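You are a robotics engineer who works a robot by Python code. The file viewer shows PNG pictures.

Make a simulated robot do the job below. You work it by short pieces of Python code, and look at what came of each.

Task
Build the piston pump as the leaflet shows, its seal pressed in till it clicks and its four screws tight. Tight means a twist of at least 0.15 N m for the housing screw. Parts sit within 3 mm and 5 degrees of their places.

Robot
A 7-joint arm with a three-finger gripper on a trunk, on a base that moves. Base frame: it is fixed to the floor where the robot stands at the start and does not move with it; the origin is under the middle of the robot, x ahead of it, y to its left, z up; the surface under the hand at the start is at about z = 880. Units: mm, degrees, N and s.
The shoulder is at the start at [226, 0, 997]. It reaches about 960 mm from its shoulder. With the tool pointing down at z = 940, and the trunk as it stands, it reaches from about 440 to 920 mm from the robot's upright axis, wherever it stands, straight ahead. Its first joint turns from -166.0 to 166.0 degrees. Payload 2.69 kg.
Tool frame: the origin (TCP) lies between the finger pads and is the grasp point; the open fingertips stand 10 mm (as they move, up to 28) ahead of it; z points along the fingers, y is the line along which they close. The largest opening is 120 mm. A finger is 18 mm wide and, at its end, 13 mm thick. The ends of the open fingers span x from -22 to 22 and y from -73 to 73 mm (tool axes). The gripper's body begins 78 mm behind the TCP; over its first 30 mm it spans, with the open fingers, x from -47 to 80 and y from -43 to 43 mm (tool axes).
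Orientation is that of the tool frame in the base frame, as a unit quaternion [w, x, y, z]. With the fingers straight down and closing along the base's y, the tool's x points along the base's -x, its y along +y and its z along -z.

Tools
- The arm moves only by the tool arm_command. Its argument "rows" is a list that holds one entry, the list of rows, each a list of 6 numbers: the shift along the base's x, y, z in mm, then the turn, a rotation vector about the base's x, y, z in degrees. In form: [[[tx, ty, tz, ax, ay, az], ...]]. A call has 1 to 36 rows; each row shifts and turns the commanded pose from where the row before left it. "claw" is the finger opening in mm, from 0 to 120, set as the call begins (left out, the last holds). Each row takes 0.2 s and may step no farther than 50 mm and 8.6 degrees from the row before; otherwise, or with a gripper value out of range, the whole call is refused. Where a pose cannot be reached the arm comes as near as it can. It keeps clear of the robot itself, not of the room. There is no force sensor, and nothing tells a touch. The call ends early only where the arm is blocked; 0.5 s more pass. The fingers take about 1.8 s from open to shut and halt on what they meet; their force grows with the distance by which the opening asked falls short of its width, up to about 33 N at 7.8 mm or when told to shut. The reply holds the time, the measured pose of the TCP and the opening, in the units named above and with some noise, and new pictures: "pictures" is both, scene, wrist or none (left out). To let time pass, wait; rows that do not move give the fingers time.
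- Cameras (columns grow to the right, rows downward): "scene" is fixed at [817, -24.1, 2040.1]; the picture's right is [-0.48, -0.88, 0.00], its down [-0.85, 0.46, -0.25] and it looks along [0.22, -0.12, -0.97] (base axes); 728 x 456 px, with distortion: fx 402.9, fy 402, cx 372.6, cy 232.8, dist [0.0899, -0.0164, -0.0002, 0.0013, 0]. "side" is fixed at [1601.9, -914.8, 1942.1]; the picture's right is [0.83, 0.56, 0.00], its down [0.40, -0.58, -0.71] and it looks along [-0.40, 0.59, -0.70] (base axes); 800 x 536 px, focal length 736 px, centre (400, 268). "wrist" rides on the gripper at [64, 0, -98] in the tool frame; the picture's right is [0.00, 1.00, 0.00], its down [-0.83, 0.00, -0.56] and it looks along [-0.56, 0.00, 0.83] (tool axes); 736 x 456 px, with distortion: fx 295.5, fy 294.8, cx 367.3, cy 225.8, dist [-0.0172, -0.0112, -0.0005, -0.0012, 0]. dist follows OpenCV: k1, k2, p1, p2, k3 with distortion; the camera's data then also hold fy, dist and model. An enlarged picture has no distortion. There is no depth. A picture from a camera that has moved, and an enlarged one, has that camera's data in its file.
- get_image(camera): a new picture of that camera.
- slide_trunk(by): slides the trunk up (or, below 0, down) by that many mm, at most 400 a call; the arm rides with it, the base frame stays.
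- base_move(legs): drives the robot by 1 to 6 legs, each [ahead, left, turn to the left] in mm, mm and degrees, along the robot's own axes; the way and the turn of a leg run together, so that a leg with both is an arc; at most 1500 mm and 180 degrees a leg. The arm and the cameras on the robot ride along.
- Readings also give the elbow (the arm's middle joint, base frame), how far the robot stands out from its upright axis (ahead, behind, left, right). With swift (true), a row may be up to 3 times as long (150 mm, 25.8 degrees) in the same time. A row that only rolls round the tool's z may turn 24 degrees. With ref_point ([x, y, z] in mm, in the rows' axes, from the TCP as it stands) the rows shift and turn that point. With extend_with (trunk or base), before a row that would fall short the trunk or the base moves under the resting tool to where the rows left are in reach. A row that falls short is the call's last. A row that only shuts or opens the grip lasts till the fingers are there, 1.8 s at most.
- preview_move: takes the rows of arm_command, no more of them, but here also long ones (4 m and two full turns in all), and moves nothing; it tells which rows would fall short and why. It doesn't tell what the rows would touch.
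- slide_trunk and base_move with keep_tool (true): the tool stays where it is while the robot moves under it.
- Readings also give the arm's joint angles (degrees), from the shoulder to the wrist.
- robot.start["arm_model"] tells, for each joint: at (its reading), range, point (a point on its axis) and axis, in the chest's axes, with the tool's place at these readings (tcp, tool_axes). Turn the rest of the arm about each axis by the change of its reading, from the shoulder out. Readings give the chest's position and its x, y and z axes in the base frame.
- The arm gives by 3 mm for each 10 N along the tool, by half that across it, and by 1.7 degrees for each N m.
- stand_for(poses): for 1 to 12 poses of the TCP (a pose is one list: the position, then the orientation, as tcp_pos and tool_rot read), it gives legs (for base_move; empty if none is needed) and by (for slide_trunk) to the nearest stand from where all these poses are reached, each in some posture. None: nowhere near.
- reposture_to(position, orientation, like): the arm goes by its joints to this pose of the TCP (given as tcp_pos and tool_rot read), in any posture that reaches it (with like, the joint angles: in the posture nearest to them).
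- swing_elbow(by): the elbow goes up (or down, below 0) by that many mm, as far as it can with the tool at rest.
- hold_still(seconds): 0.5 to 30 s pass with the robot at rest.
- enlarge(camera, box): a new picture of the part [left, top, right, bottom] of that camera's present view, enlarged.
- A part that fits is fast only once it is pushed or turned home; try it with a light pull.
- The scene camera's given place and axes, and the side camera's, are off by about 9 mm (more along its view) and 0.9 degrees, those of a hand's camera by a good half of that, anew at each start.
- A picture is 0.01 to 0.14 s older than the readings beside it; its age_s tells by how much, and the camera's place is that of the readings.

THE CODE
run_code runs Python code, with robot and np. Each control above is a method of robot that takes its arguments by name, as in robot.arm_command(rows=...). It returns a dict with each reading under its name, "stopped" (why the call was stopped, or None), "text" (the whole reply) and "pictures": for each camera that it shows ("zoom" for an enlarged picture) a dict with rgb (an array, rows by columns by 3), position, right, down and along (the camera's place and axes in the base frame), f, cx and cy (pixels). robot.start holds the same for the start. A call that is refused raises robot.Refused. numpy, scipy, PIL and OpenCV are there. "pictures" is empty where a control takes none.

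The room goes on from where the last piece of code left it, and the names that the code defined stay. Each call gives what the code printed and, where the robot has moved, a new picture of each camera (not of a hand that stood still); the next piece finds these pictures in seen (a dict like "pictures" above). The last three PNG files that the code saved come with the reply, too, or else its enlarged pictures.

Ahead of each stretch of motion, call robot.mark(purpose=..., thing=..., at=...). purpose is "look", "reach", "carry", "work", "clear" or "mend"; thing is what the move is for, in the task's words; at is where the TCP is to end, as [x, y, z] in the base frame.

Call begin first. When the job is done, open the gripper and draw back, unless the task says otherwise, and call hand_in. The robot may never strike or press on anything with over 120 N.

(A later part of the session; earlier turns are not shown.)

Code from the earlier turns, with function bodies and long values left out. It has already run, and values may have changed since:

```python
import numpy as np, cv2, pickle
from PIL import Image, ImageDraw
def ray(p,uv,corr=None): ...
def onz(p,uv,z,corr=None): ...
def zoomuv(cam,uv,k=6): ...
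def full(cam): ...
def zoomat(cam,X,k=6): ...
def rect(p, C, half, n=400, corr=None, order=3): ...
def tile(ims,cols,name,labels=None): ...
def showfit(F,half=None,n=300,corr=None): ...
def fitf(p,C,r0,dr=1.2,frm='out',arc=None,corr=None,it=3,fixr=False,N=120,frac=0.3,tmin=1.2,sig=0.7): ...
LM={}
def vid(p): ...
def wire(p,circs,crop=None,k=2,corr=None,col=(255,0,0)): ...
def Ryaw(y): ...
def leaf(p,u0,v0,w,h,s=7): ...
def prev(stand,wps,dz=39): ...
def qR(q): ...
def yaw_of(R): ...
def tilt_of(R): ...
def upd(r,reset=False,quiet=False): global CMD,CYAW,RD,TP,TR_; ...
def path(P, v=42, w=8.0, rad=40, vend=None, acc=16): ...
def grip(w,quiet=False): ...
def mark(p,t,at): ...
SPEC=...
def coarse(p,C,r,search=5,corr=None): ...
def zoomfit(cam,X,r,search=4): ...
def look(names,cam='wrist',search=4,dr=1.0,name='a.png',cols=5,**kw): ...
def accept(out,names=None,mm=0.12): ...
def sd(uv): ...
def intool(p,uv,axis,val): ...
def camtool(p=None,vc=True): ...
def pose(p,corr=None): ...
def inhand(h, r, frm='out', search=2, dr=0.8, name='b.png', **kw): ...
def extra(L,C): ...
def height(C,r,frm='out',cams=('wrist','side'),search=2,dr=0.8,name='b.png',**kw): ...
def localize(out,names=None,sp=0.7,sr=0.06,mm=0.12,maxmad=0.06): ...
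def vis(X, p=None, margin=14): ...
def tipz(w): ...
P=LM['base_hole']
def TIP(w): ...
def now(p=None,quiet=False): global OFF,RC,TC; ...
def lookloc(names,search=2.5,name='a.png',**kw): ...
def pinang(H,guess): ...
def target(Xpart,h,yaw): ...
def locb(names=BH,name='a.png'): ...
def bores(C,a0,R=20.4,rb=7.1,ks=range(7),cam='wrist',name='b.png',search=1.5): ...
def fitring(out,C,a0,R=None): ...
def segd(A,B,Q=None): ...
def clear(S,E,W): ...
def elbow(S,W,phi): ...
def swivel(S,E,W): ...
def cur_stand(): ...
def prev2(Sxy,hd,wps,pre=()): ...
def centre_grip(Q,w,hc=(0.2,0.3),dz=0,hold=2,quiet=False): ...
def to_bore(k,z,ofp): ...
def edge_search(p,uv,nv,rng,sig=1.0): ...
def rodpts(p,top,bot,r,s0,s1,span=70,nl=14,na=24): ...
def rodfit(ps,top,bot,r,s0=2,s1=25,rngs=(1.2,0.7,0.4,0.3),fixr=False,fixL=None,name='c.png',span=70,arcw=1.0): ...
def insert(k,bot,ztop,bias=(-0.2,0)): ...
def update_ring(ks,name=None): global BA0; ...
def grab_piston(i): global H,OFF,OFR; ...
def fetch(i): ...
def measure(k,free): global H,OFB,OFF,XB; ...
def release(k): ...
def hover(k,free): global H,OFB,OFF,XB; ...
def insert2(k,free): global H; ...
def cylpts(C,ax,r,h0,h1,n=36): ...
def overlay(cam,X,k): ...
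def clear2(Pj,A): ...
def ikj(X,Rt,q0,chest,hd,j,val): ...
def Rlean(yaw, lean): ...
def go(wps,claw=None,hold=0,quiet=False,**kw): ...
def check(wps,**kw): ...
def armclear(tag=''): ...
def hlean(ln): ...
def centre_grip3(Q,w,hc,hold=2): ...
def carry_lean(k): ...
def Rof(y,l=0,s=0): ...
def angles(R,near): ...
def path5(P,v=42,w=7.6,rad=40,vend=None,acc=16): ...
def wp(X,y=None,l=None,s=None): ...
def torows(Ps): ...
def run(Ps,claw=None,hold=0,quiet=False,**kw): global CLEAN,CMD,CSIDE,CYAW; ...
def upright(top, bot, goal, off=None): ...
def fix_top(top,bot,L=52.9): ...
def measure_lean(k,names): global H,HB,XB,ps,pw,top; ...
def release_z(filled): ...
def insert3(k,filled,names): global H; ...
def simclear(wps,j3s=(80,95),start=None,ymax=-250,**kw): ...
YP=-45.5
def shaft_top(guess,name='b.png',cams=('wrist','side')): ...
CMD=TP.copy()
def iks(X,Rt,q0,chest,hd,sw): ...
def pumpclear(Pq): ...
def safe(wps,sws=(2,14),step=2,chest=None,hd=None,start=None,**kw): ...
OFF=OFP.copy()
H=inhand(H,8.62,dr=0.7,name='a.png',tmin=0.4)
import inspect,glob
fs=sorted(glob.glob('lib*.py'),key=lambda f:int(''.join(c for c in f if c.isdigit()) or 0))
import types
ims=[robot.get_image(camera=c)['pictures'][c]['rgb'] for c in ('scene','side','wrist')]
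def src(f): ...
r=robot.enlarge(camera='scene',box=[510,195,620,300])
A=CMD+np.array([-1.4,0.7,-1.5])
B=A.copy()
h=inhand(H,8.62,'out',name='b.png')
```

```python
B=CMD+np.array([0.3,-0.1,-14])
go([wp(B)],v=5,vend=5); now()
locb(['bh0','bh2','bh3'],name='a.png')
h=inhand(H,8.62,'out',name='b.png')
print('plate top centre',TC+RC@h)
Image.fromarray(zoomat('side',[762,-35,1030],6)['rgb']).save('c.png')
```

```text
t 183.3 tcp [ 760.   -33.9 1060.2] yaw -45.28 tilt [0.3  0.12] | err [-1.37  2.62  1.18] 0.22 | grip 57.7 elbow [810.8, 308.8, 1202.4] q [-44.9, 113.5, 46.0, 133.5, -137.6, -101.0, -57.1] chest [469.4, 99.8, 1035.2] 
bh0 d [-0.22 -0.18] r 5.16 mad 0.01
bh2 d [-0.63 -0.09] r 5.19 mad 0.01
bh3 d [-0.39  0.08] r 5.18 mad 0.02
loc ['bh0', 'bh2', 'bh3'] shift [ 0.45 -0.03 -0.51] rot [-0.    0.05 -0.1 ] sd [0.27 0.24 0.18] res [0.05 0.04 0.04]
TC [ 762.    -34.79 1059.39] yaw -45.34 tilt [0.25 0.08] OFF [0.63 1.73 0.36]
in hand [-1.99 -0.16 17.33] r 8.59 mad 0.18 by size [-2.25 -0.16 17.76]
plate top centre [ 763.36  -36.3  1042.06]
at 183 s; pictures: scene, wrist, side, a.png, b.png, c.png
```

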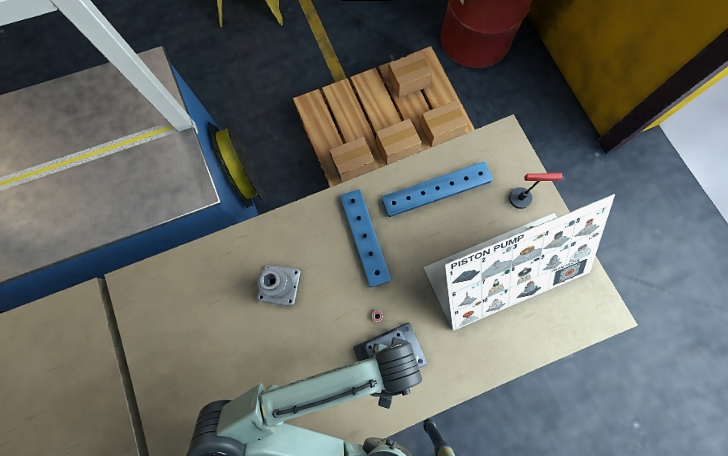

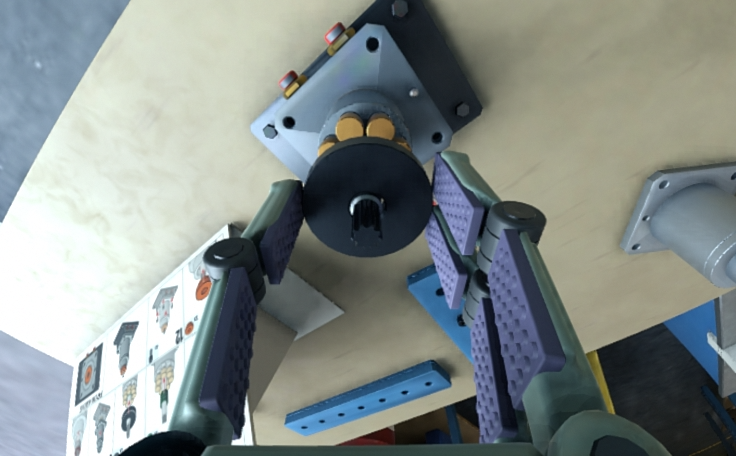

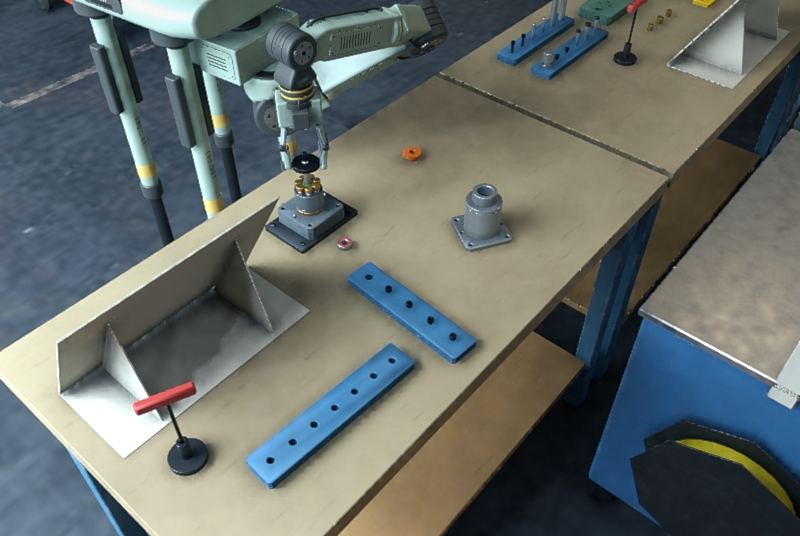

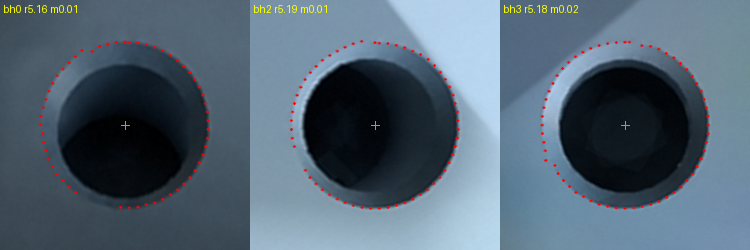

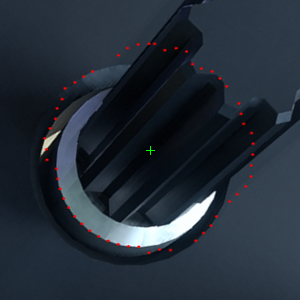

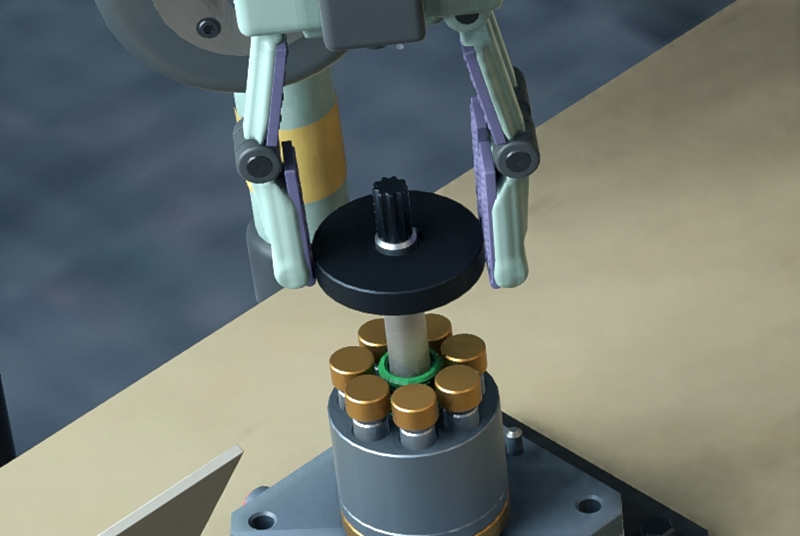

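```python
B=CMD+np.array([-0.2,-0.7,1018.0-TC[2]])
go([wp(B)],v=10,vend=3); now()
locb(['bh0','bh2','bh3'],name='a.png')
print('plate top centre',TC+RC@H,'bottom z',(TC+RC@(H+[0,0,10.2]))[2])
p=zoomat('side',[762,-35,1000],6); Image.fromarray(p['rgb']).save('c.png')
p=zoomat('wrist',TC+RC@H,2.5); Image.fromarray(wire(p,[(TC+RC@H,8.62),(TC+RC@H,29.5)],k=1)).save('b.png')
```

```text
t 184.7 tcp [ 759.8  -35.  1017. ] yaw -45.28 tilt [0.3  0.12] | err [-1.37  2.22 -0.64] 0.22 | grip 57.7 elbow [815.8, 315.1, 1190.4] q [-45.2, 111.6, 50.7, 138.8, -133.4, -96.5, -58.0] chest [468.9, 100.5, 1035.9] 
bh0 d [-0.23 -1.03] r 5.42 mad 0.13
bh2 d [-0.09  0.84] r 5.16 mad 0.01
bh3 d [-0.05  0.73] r 5.16 mad 0.01
loc ['bh2', 'bh3'] shift [ 0.05 -0.67  0.21] rot [-0.01 -0.   -0.02] sd [0.2  0.22 0.22] res [0.02 0.02]
TC [ 761.29  -36.23 1018.1 ] yaw -45.31 tilt [0.22 0.02] OFF [0.13 0.99 0.46]
plate top centre [ 761.35  -36.07 1000.77] bottom z 990.5713903640682
at 185 s; pictures: scene, wrist, side, a.png, c.png, b.png
```

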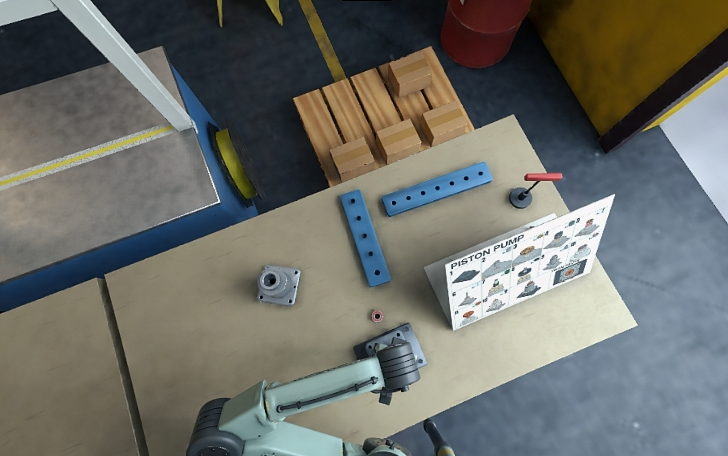

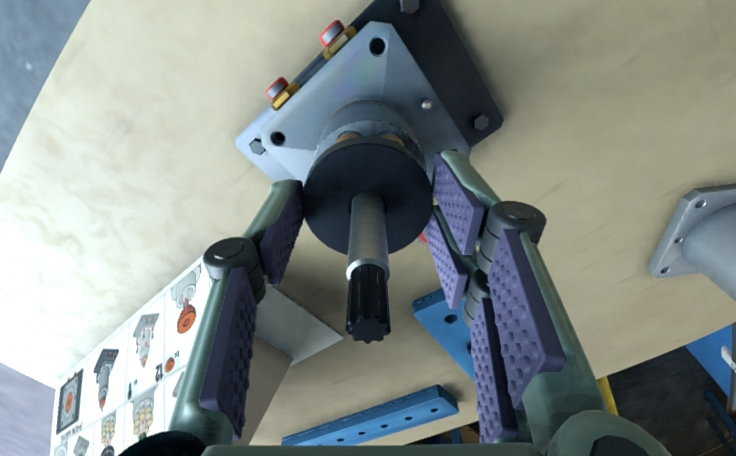

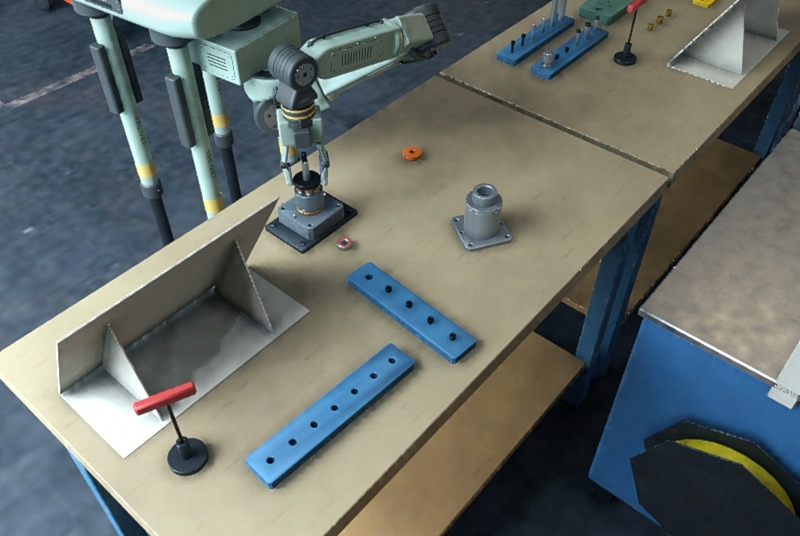

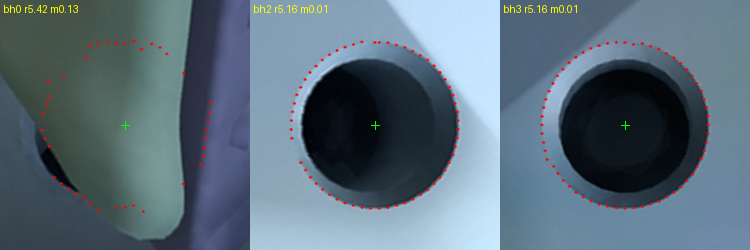

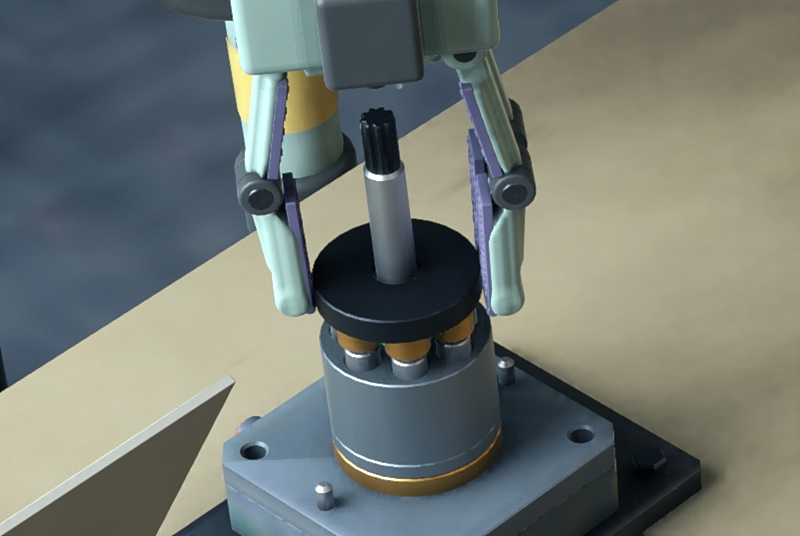

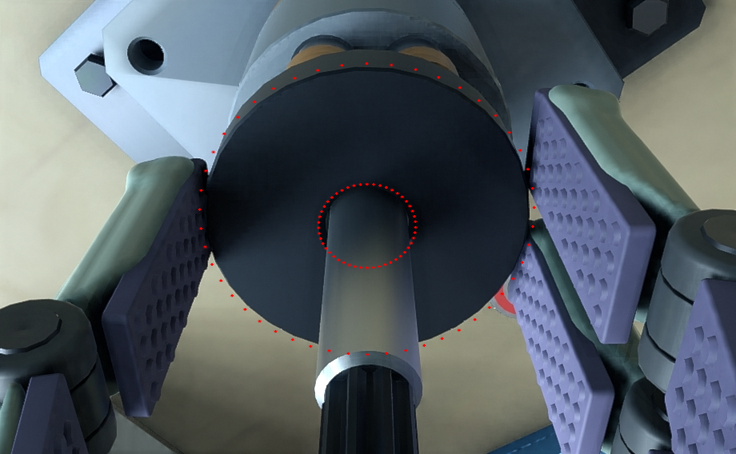

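```python
HO=LM['housing'].copy()
YH=YP-30.8
wps=[wp([P[0],P[1]-1,1105]),wp([900,40,1105],-60),wp([HO[0],HO[1],1045],YH)]
safe(wps)
wps2=wps+[wp([HO[0],HO[1],944],YH),wp([HO[0],HO[1],1020],YH),wp([900,45,1140],-60),wp([P[0],P[1],1140],YP),wp([P[0],P[1],986],YP)]
rows=torows(np.array(wps2)); print(robot.preview_move(rows=[rows])['text'][:600])
for z in (1145,1150,1160):
    rows=torows(np.array([wp([P[0],P[1],z],YP)])); print(z,robot.preview_move(rows=[rows])['text'][:300])
# housing profile from the side camera
p=zoomat('side',[HO[0],HO[1],935],6); Image.fromarray(p['rgb']).save('a.png')
Image.fromarray(wire(p,[(HO,17.35),(HO,24),([HO[0],HO[1],968],38),([HO[0],HO[1],890],38)],k=1)).save('b.png')
```

```text
14 rows; (arm-leaflet, arm-pump, hand-leaflet) [(173, 150, 157), (173, 155, 157)] every row is in reach
every row is in reach
1145 every row is in reach
1150 every row is in reach
1160 every row is in reach
at 185 s; pictures: scene, wrist, side, a.png, b.png
```

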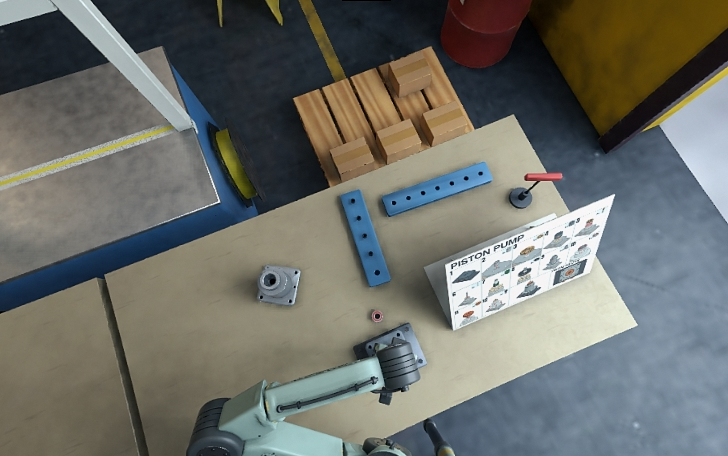

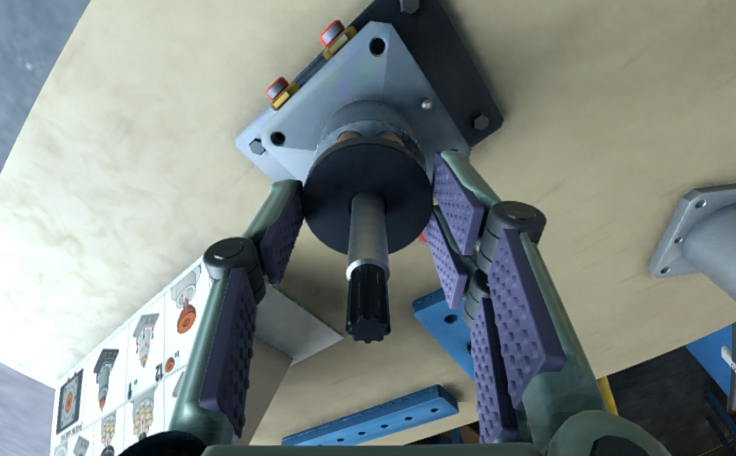

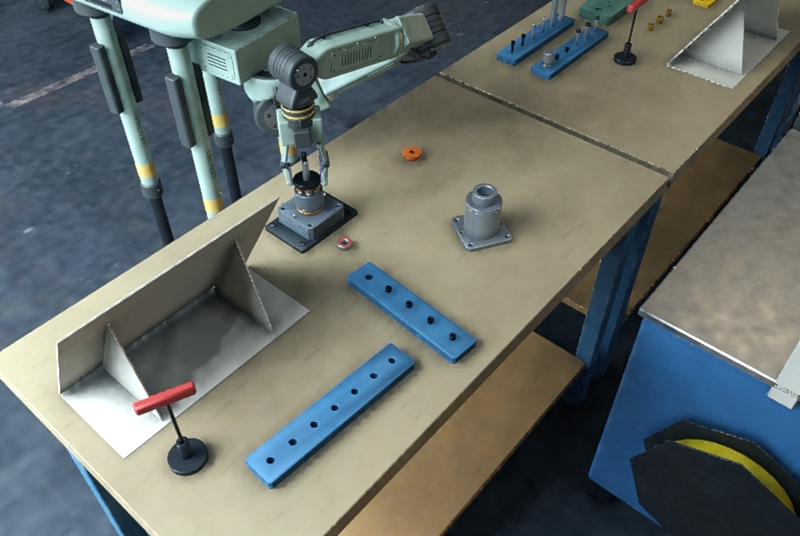

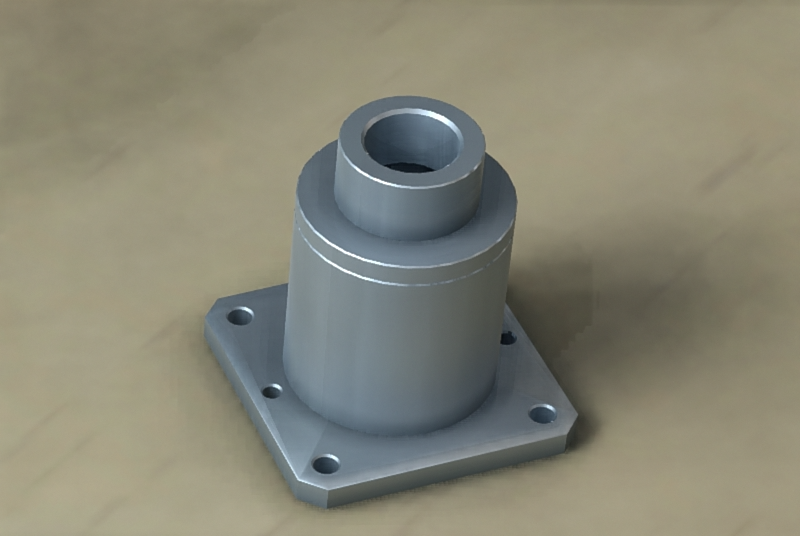

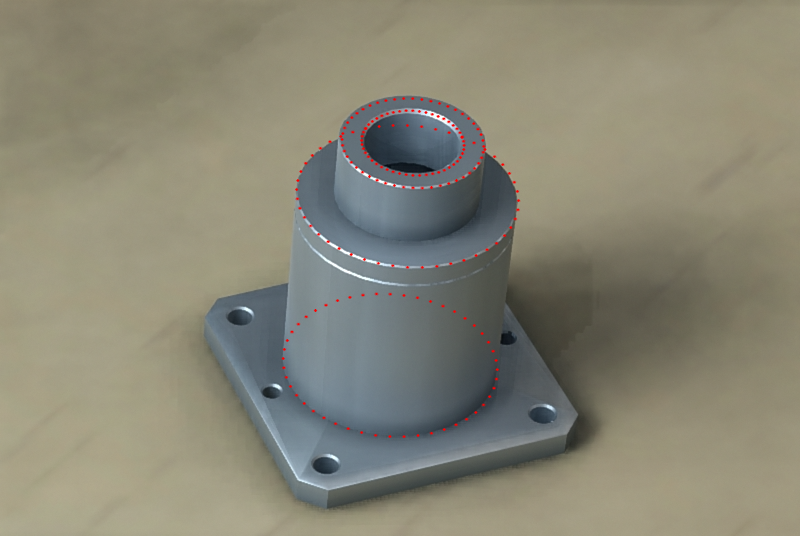

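```python
BOLT={}
for nm,uv in (('boltA',(257,147)),('boltB',(481,122))):
    pw=zoomuv('wrist',uv,6); X=onz(full('wrist'),uv,893); BOLT[nm]=(pw,X); print(nm,X)
tile([rect(BOLT[n][0],BOLT[n][1],16,400) for n in BOLT],2,'b.png')
mark('clear','swash plate',[P[0],P[1],1105])
grip(70,quiet=True)
mark('reach','housing',[HO[0],HO[1],1045])
go([wp([CMD[0],CMD[1],1108]),wp([900,40,1108],-60),wp([HO[0],HO[1]-1,1045],YH)],claw=102,rad=[14,60,40]); now()
o=lookloc(['housing','hh1','hh2','hh3','hp0'],name='a.png')
Image.fromarray(zoomat('side',[762,-35,990],6)['rgb']).save('c.png')
```

```text
boltA [ 709.15 -101.19  893.  ]
boltB [814.32  29.39 893.  ]
t 188.8 tcp [1080.4  147.9 1047.1] yaw -75.87 tilt [-0.16 -0.02] | err [-0.31  3.6   2.1 ] 0.43 | grip 102.4 elbow [804.1, 344.2, 1164.4] q [-51.3, 108.8, 72.2, 87.3, -108.8, -107.9, 34.6] chest [469.2, 100.1, 1035.6] 
housing d [ 0.16 -1.48] r 17.46 mad 0.02
hh1 d [1.64 0.25] r 6.03 mad 0.15
hh2 d [ 0.08 -0.76] r 5.14 mad 0.01
hh3 d [ 0.09 -0.95] r 5.15 mad 0.01
hp0 d [3.52 2.1 ] r 5.91 mad 0.23
loc ['housing', 'hh2', 'hh3'] shift [-0.09  1.19 -0.61] rot [-0.06 -0.01 -0.04] sd [0.19 0.24 0.36] res [0.21 0.25 0.08]
TC [1080.87  147.12 1045.61] yaw -75.95 tilt [-0.19 -0.02] OFF [0.16 2.81 0.61]
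at 189 s; pictures: scene, wrist, side, b.png, a.png, c.png
```

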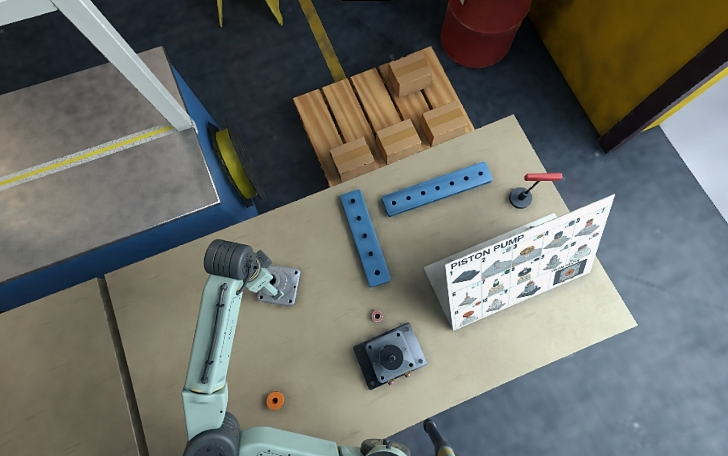

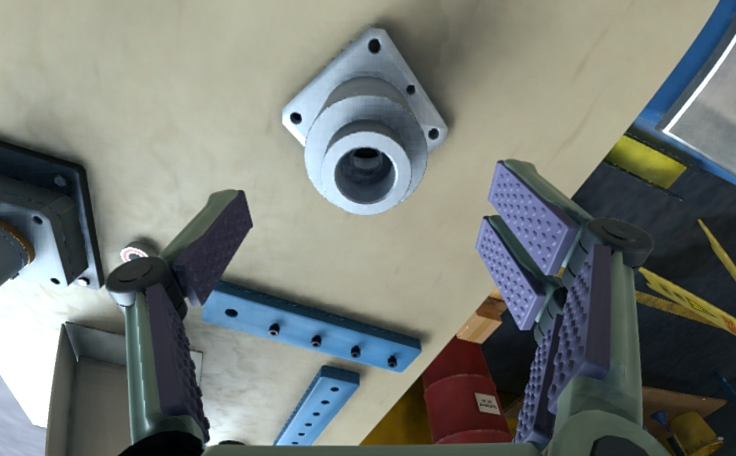

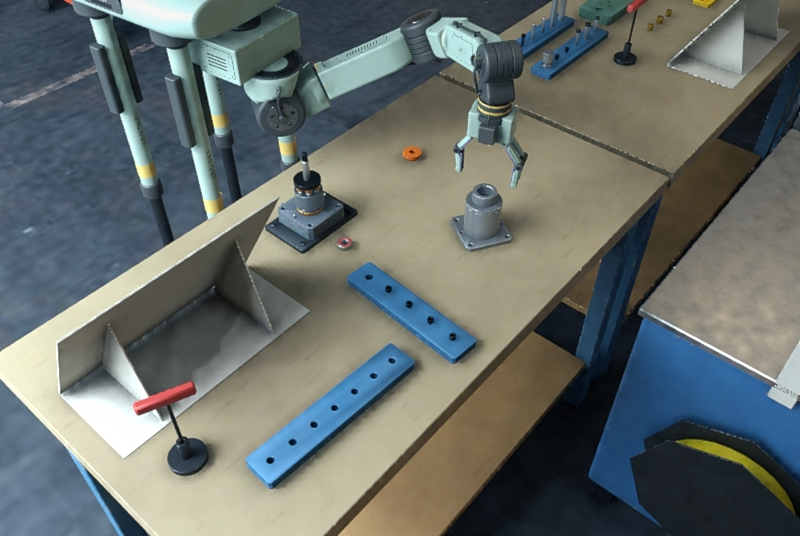

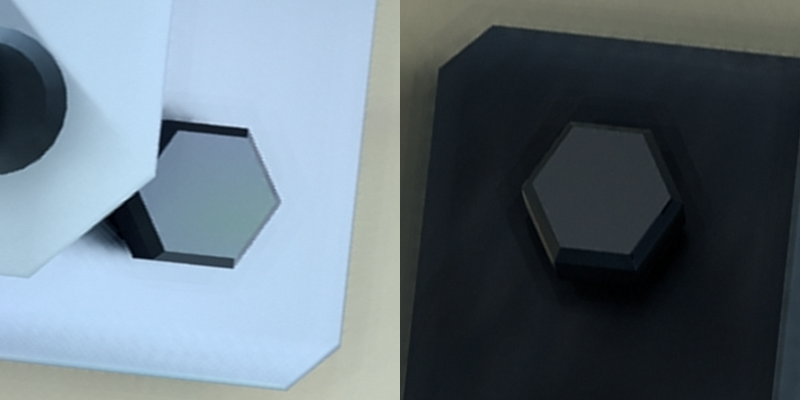

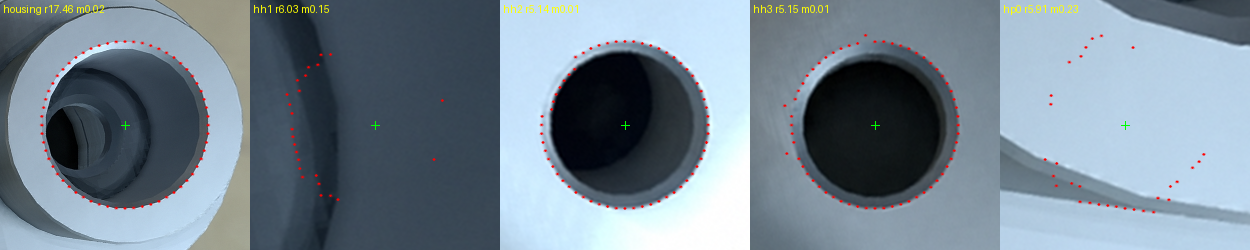

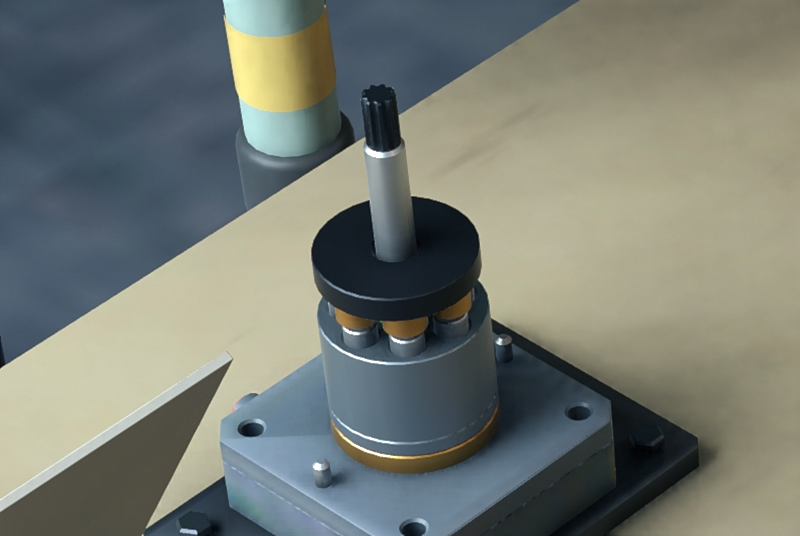

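```python
C0=(LM['hh1']+LM['hh3'])/2; print('flange centre',C0)
LM['hh0']=2*C0-LM['hh2']; LM['hp1']=2*C0-LM['hp0']; SPEC['hp1']=SPEC['hp0']
o=look(['housing','hh0','hh2','hh3','hp1'],name='a.png',search=2)
Cs={n:F['C'] for n,F in o.items()}
cen=(Cs['hh0']+Cs['hh2'])/2; print('centre',cen,'top',Cs['housing'])
for n in ('hh0','hh2','hh3','hp1'):
    d=Cs[n]-cen; print(n,'r %.2f az %.2f'%(np.hypot(*d[:2]),np.degrees(np.arctan2(d[1],d[0]))))
for i in range(4):
    d=LM['bh%d'%i]-P; print('bh',i,'r %.2f az %.2f'%(np.hypot(*d[:2]),np.degrees(np.arctan2(d[1],d[0]))))
p=zoomat('wrist',HO-[0,0,10],5); Image.fromarray(np.clip((p['rgb']/255.)**0.6*255,0,255).astype(np.uint8)).save('b.png')
Ht=Cs['housing']
Image.fromarray(wire(p,[(Ht,17.35),(Ht-[0,0,1.3],16),(Ht-[0,0,20],16),(Ht-[0,0,20],9)],k=1)).save('c.png')
```

```text
flange centre [1080.63  145.04  890.29]
housing d [ 0.02 -0.24] r 17.41 mad 0.02
hh0 d [-0.35  0.13] r 5.13 mad 0.01
hh2 d [0.07 0.25] r 5.13 mad 0.01
hh3 d [-0.06 -0.03] r 5.13 mad 0.01
hp1 d [-0.21 -0.03] r 3.95 mad 0.01
centre [1080.49  145.23  890.29] top [1080.73  145.07  991.04]
hh0 r 57.74 az 7.82
hh2 r 57.74 az -172.18
hh3 r 57.76 az 97.78
hp1 r 44.81 az 52.81
bh 0 r 57.98 az 38.92
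bh 1 r 57.99 az -51.08
bh 2 r 57.99 az -141.08
bh 3 r 57.98 az 128.92
at 189 s; pictures: a.png, b.png, c.png
```

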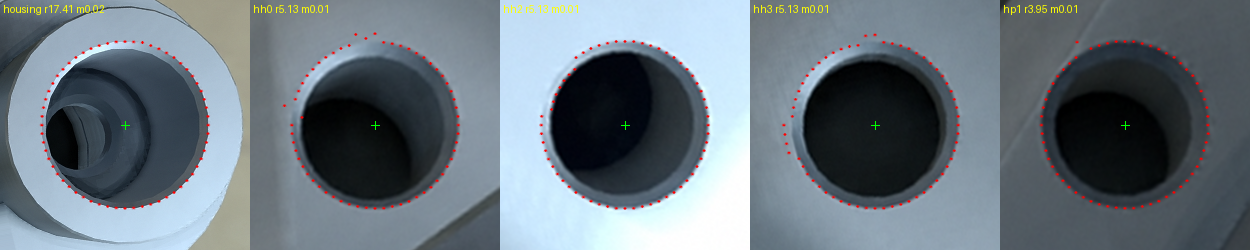

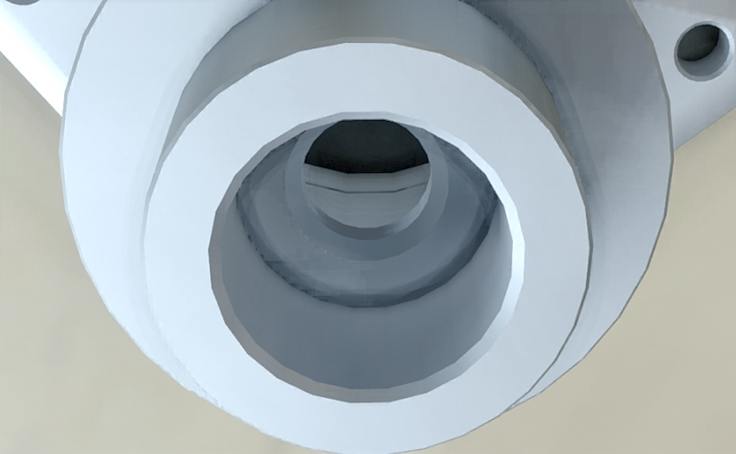

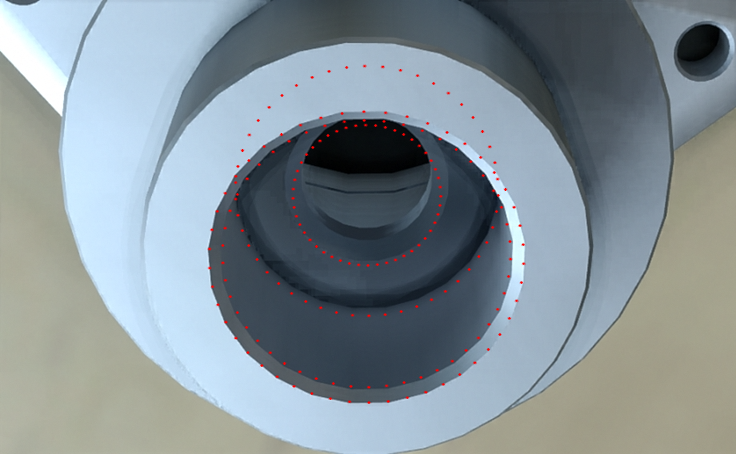

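```python
for n in ('hh0','hh2','hh3','hp1'): LM[n]=Cs[n].copy()
HO=np.array([1080.6,145.15,991.0]); LM['housing']=HO.copy()
T=np.array([HO[0],HO[1],950.0])-RC@np.array([0.2,0.3,0])-np.array([OFF[0],2.2,OFF[2]])
mark('reach','housing',[HO[0],HO[1],950])
go([wp([T[0],T[1],1020]),wp(T)],claw=92,v=30,rad=10); now()
o=lookloc(['hh0','hh2','hh3','hp1'],name='a.png')
print('housing axis in tool',RC.T@(np.array([HO[0],HO[1],TC[2]])-TC))
Image.fromarray(zoomat('side',[HO[0],HO[1],960],5)['rgb']).save('c.png')
```

```text
t 190.1 tcp [1078.5  145.9  949.4] yaw -75.87 tilt [ 0.34 -0.12] | err [-1.69  3.22  0.01] 0.43 | grip 92.2 elbow [801.7, 368.7, 1113.4] q [-54.0, 101.2, 78.2, 96.7, -102.6, -99.8, 31.6] chest [469.0, 99.4, 1036.8] 
hh0 d [1.08 0.33] r 5.16 mad 0.04
hh2 d [0.59 0.44] r 5.15 mad 0.01
hh3 d [0.78 0.59] r 5.16 mad 0.01
hp1 d [0.94 0.48] r 3.97 mad 0.01
loc ['hh0', 'hh2', 'hh3', 'hp1'] shift [-0.68 -0.59 -0.57] rot [-0.   -0.01 -0.04] sd [0.18 0.18 0.17] res [0.05 0.05 0.02 0.02]
TC [1079.21  144.8   949.36] yaw -75.94 tilt [ 0.38 -0.2 ] OFF [-0.98  2.11 -0.03]
housing axis in tool [0.01 1.43 0.01]
at 190 s; pictures: scene, wrist, side, a.png, c.png
```

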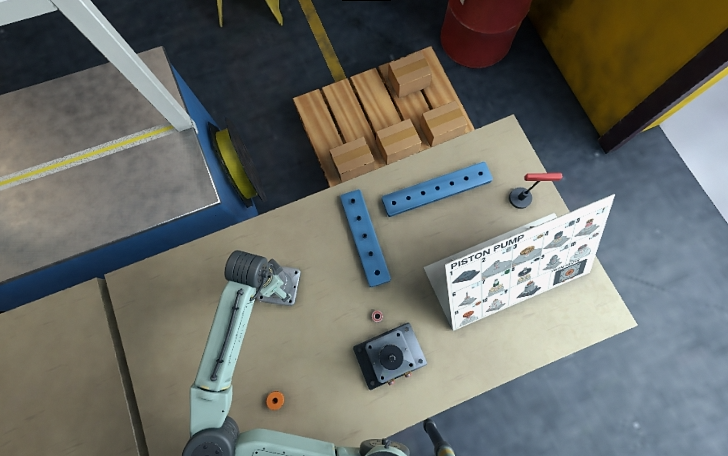

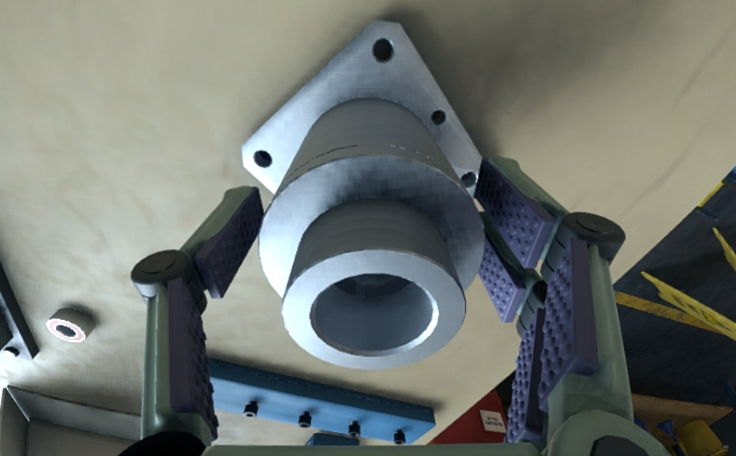

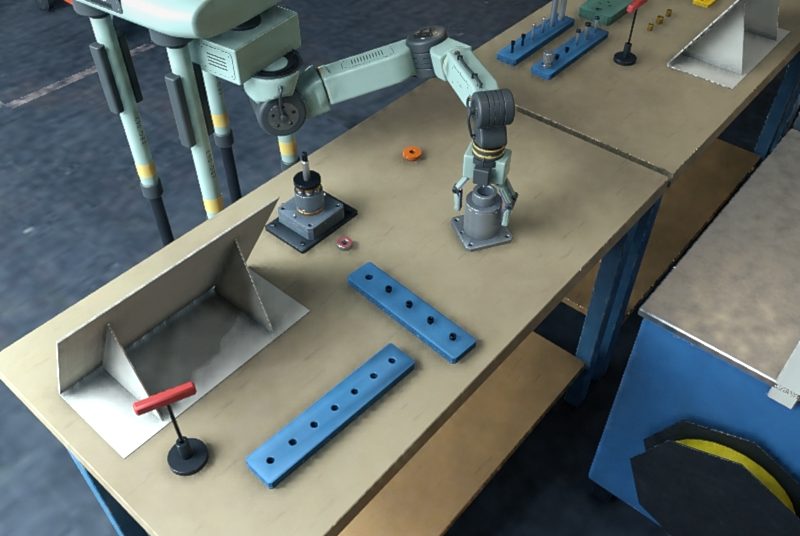

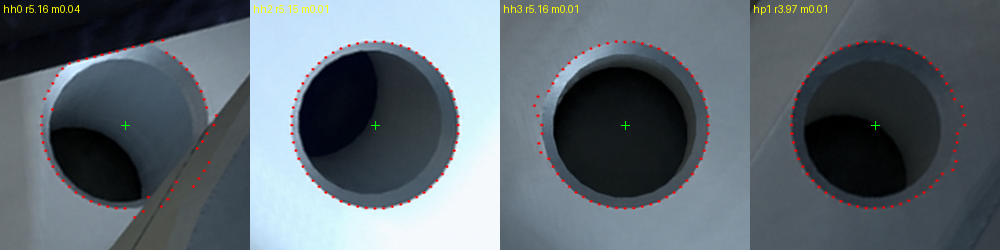

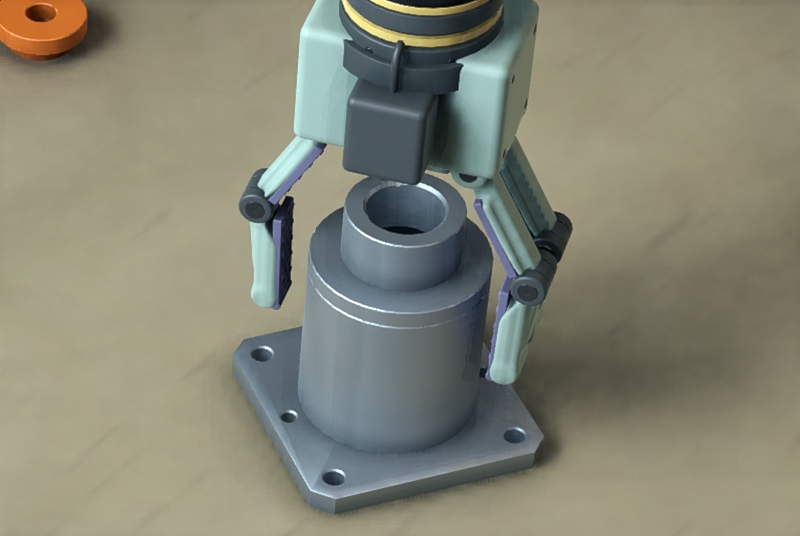

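```python
centre_grip(np.array([HO[0],HO[1],TC[2]]),66,hc=(0.2,0.3),hold=3)
def housing_inhand(g,name='a.png',names=('hh0','hh2','hh3','hp1','housing'),search=2):
    # g: guesses in the tool frame
    out={};ims=[]
    for n in names:
        r,frm=SPEC[n]; X=TC+RC@g[n]; p=zoomfit('wrist',X,r,search)
        try:
            C=coarse(p,X,r,search) if search else X
            F=fitf(p,C,r,0.7,frm,frac=0.15,tmin=0.8,sig=1.0)
        except Exception as e: print(n,'failed'); continue
        out[n]=RC.T@(F['C']-TC); ims.append(showfit(F,n=250)); print(n,'in tool',out[n],'d',out[n]-g[n],'r %.2f mad %.2f'%(F['r'],F['mad']))
    tile(ims,len(ims),name); return out
G0={n:RC.T@(LM[n]-TC) for n in ('hh0','hh2','hh3','hp1','housing')}
G1=housing_inhand(G0)
```

```text
t 191.0 tcp [1079.5  144.6  949.3] yaw -75.87 tilt [ 0.34 -0.12] | err [-1.84  1.83 -0.09] 0.43 | grip 75.7 elbow [803.1, 366.8, 1113.4] q [-53.8, 101.2, 78.3, 96.2, -102.5, -99.9, 31.8] chest [468.8, 99.5, 1036.9] 
hh0 in tool [-5.27 57.08 59.55] d [ 0.52 -0.5  -0.  ] r 5.76 mad 0.13
hh2 in tool [  6.52 -57.59  59.07] d [-0.22 -0.37 -0.  ] r 5.14 mad 0.01
hh3 in tool [57.65  6.14 59.12] d [-0.24 -0.36 -0.  ] r 5.14 mad 0.01
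hp1 in tool [28.33 34.79 59.34] d [-0.2  -0.33 -0.  ] r 3.95 mad 0.01
housing in tool [ -1.26   0.44 -41.39] d [-1.26 -0.22  0.  ] r 17.62 mad 0.03
at 191 s; pictures: scene, wrist, side, a.png
```

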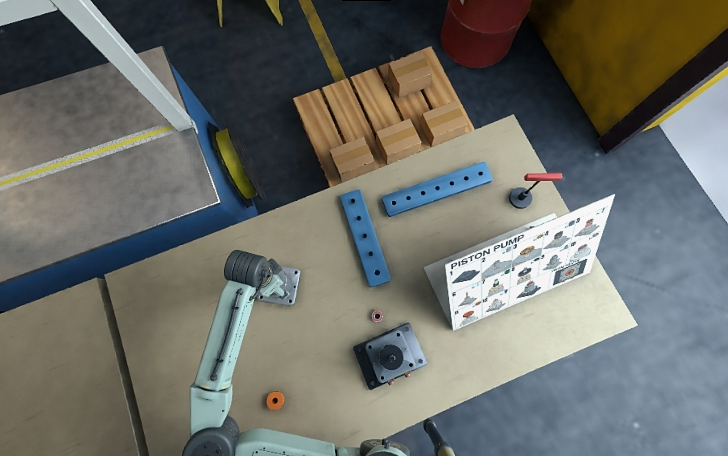

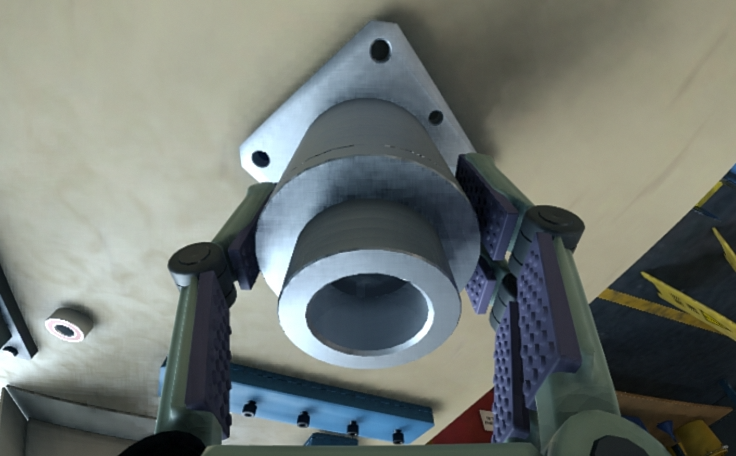

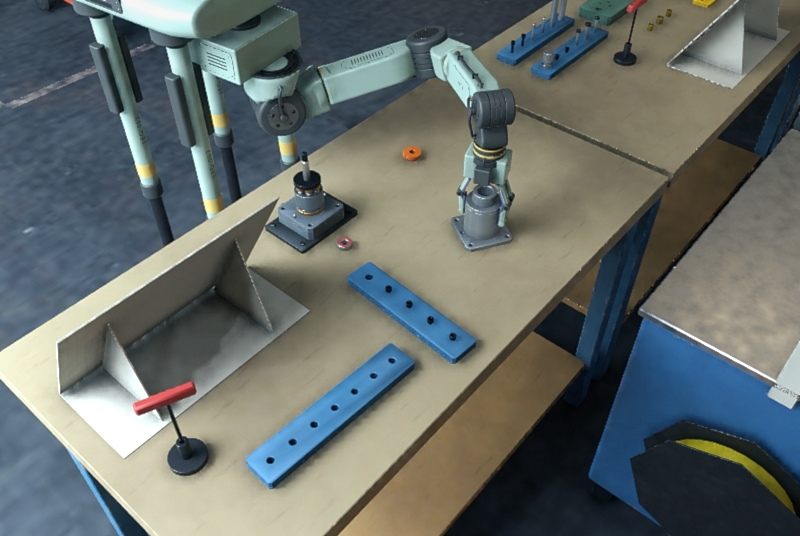

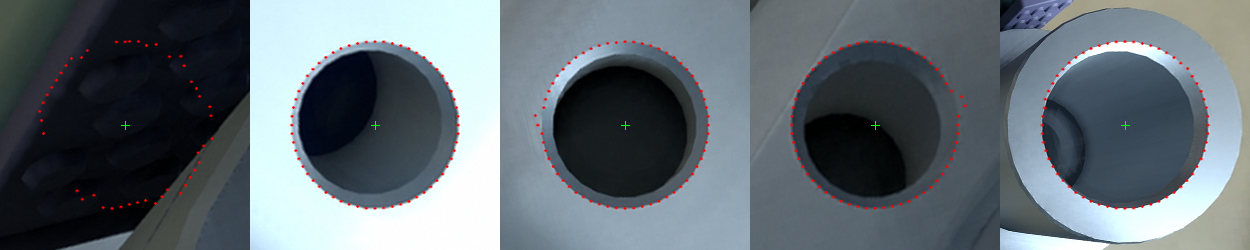

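```python
mark('carry','housing',[P[0],P[1],991.5])
wps=[wp([CMD[0],CMD[1],1010]),wp([900,40,1142],-54),wp([P[0]-0.3,P[1]-1.0,1142],-45.1)]
safe(wps,rad=[40,45,40])
go(wps,rad=[40,45,40],v=36,acc=10); now()
G2=housing_inhand(G1,names=('hh2','hh3','hp1','housing'))
Image.fromarray(zoomat('side',[762,-35,1060],4)['rgb']).save('c.png')
```

```text
14 rows; (arm-leaflet, arm-pump, hand-leaflet) [(211, 165, 193), (211, 180, 193)] every row is in reach
t 194.9 tcp [ 761.7  -33.7 1142.8] yaw -45.03 tilt [0.04 0.11] | err [0.13 2.94 0.8 ] 0.07 | grip 75.7 elbow [793.9, 297.6, 1239.9] q [-45.1, 120.1, 39.8, 121.4, -144.3, -108.0, -54.2] chest [469.6, 100.6, 1036.1] 
hh2 in tool [  6.42 -57.61  59.07] d [-0.1  -0.03  0.  ] r 5.13 mad 0.01
hh3 in tool [57.57  6.13 59.12] d [-0.08 -0.01  0.  ] r 5.14 mad 0.01
hp1 in tool [28.16 34.94 59.34] d [-0.16  0.15  0.  ] r 4.08 mad 0.05
housing in tool [ -1.35   0.37 -41.39] d [-0.09 -0.07  0.  ] r 17.58 mad 0.04
at 195 s; pictures: scene, wrist, side, a.png, c.png
```

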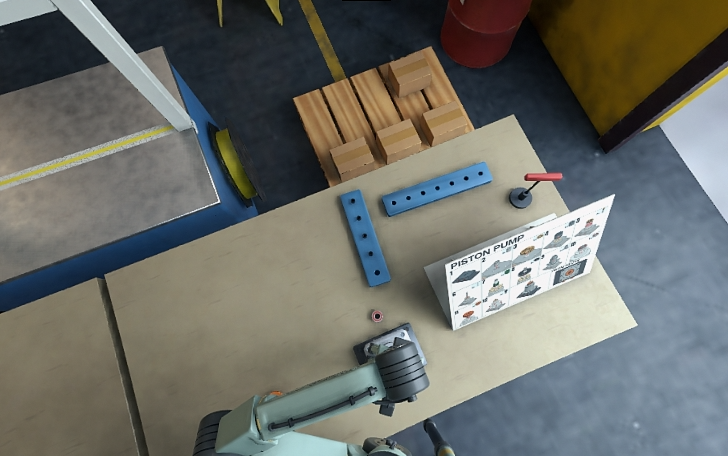

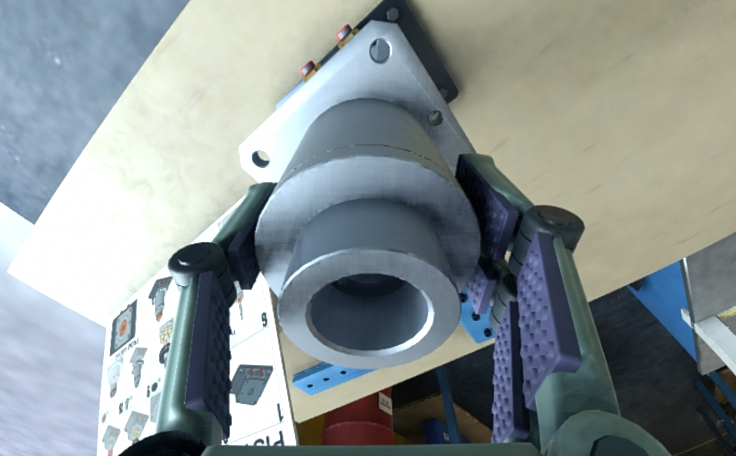

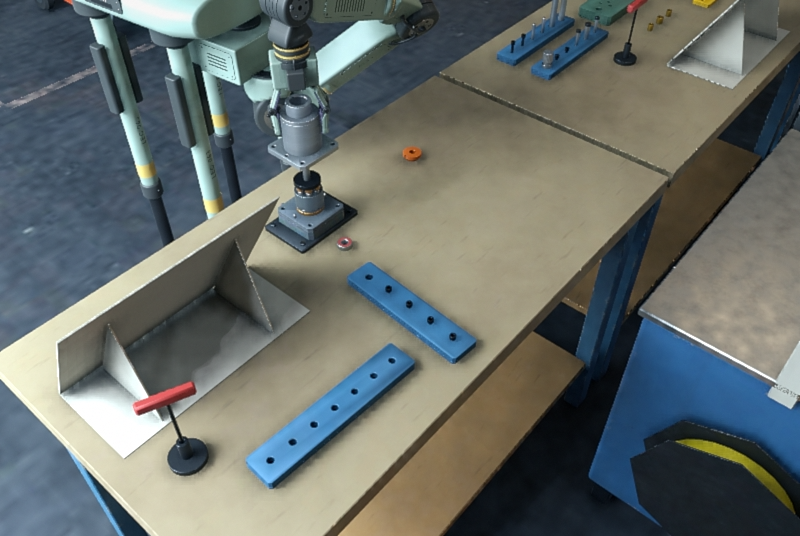

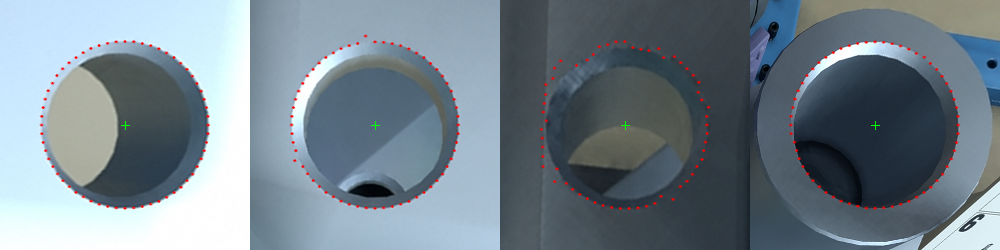

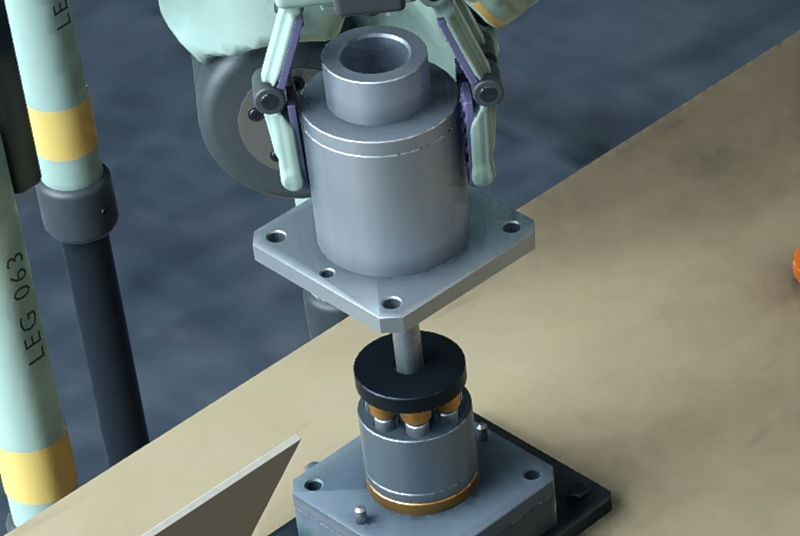

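```python
GH={'hh2':np.array([6.42,-57.61,59.07]),'hh3':np.array([57.57,6.13,59.12]),'hp1':np.array([28.05,34.78,59.15])}
cen=np.array([(GH['hh2'][0]+GH['hh3'][0])/2-(GH['hh3'][1]-GH['hh2'][1])/2,(GH['hh2'][1]+GH['hh3'][1])/2+(GH['hh3'][0]-GH['hh2'][0])/2,59.2]); print('flange centre in tool',cen, 'R',np.linalg.norm((GH['hh3']-cen)[:2]))
GH['hh0']=2*cen-GH['hh2']; GH['hh1']=2*cen-GH['hh3']; GH['hp0']=2*cen-GH['hp1']; GH['cen']=cen
def sideobs(G,names,name='a.png',search=2.5):
    obs={};ims=[]
    for n in names:
        r,frm=SPEC[n]; X=TC+RC@G[n]; p=zoomat('side',X,6)
        C=coarse(p,X,r,search); F=fitf(p,C,r,0.8,frm,frac=0.15,tmin=0.8,sig=0.7); ims.append(showfit(F,n=250))
        o,d=ray(p,F['uv']); e=X-o; miss=-(e-d*(e@d)); print(n,'seen minus expected (across the ray)',miss,'at same z',F['C'][:2]-X[:2],'r %.2f mad %.2f'%(F['r'],F['mad'])); obs[n]=(o,d)
    tile(ims,len(ims),name); return obs
print('TC',TC,'OFF',OFF,'yaw',yaw_of(RC),'tilt',tilt_of(RC))
so=sideobs(GH,['hh0','hh1','hh2','hp0'])
o=look(['bh0','bh1','bh2'],cam='side',name='b.png',search=2)
p=zoomat('wrist',LM['bh3'],6); Image.fromarray(wire(p,[(LM['bh3'],5.18),(LM['bh3']-[0,0,1],4.2)],k=1)).save('c.png')
```

```text
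flange centre in tool [ 0.12 -0.16 59.2 ] R 57.78888344655917
TC [ 760.8   -34.51 1141.99] OFF [-0.98  2.11 -0.03] yaw -45.086660797343775 tilt [ 0.02 -0.04]
hh0 seen minus expected (across the ray) [ 0.56 -0.49 -1.03] at same z [ 1.51 -1.59] r 5.10 mad 0.05
hh1 seen minus expected (across the ray) [ 0.47 -0.71 -1.13] at same z [ 1.52 -1.81] r 5.13 mad 0.05
hh2 seen minus expected (across the ray) [ 0.19 -0.71 -0.89] at same z [ 1.11 -1.58] r 5.17 mad 0.06
hp0 seen minus expected (across the ray) [ 0.28 -0.77 -1.02] at same z [ 1.29 -1.76] r 3.93 mad 0.06
bh0 d [-0.02 -0.06] r 5.04 mad 0.07
bh1 d [-0.02 -0.03] r 5.08 mad 0.03
bh2 d [ 0.08 -0.06] r 5.11 mad 0.03
at 195 s; pictures: a.png, b.png, c.png
```

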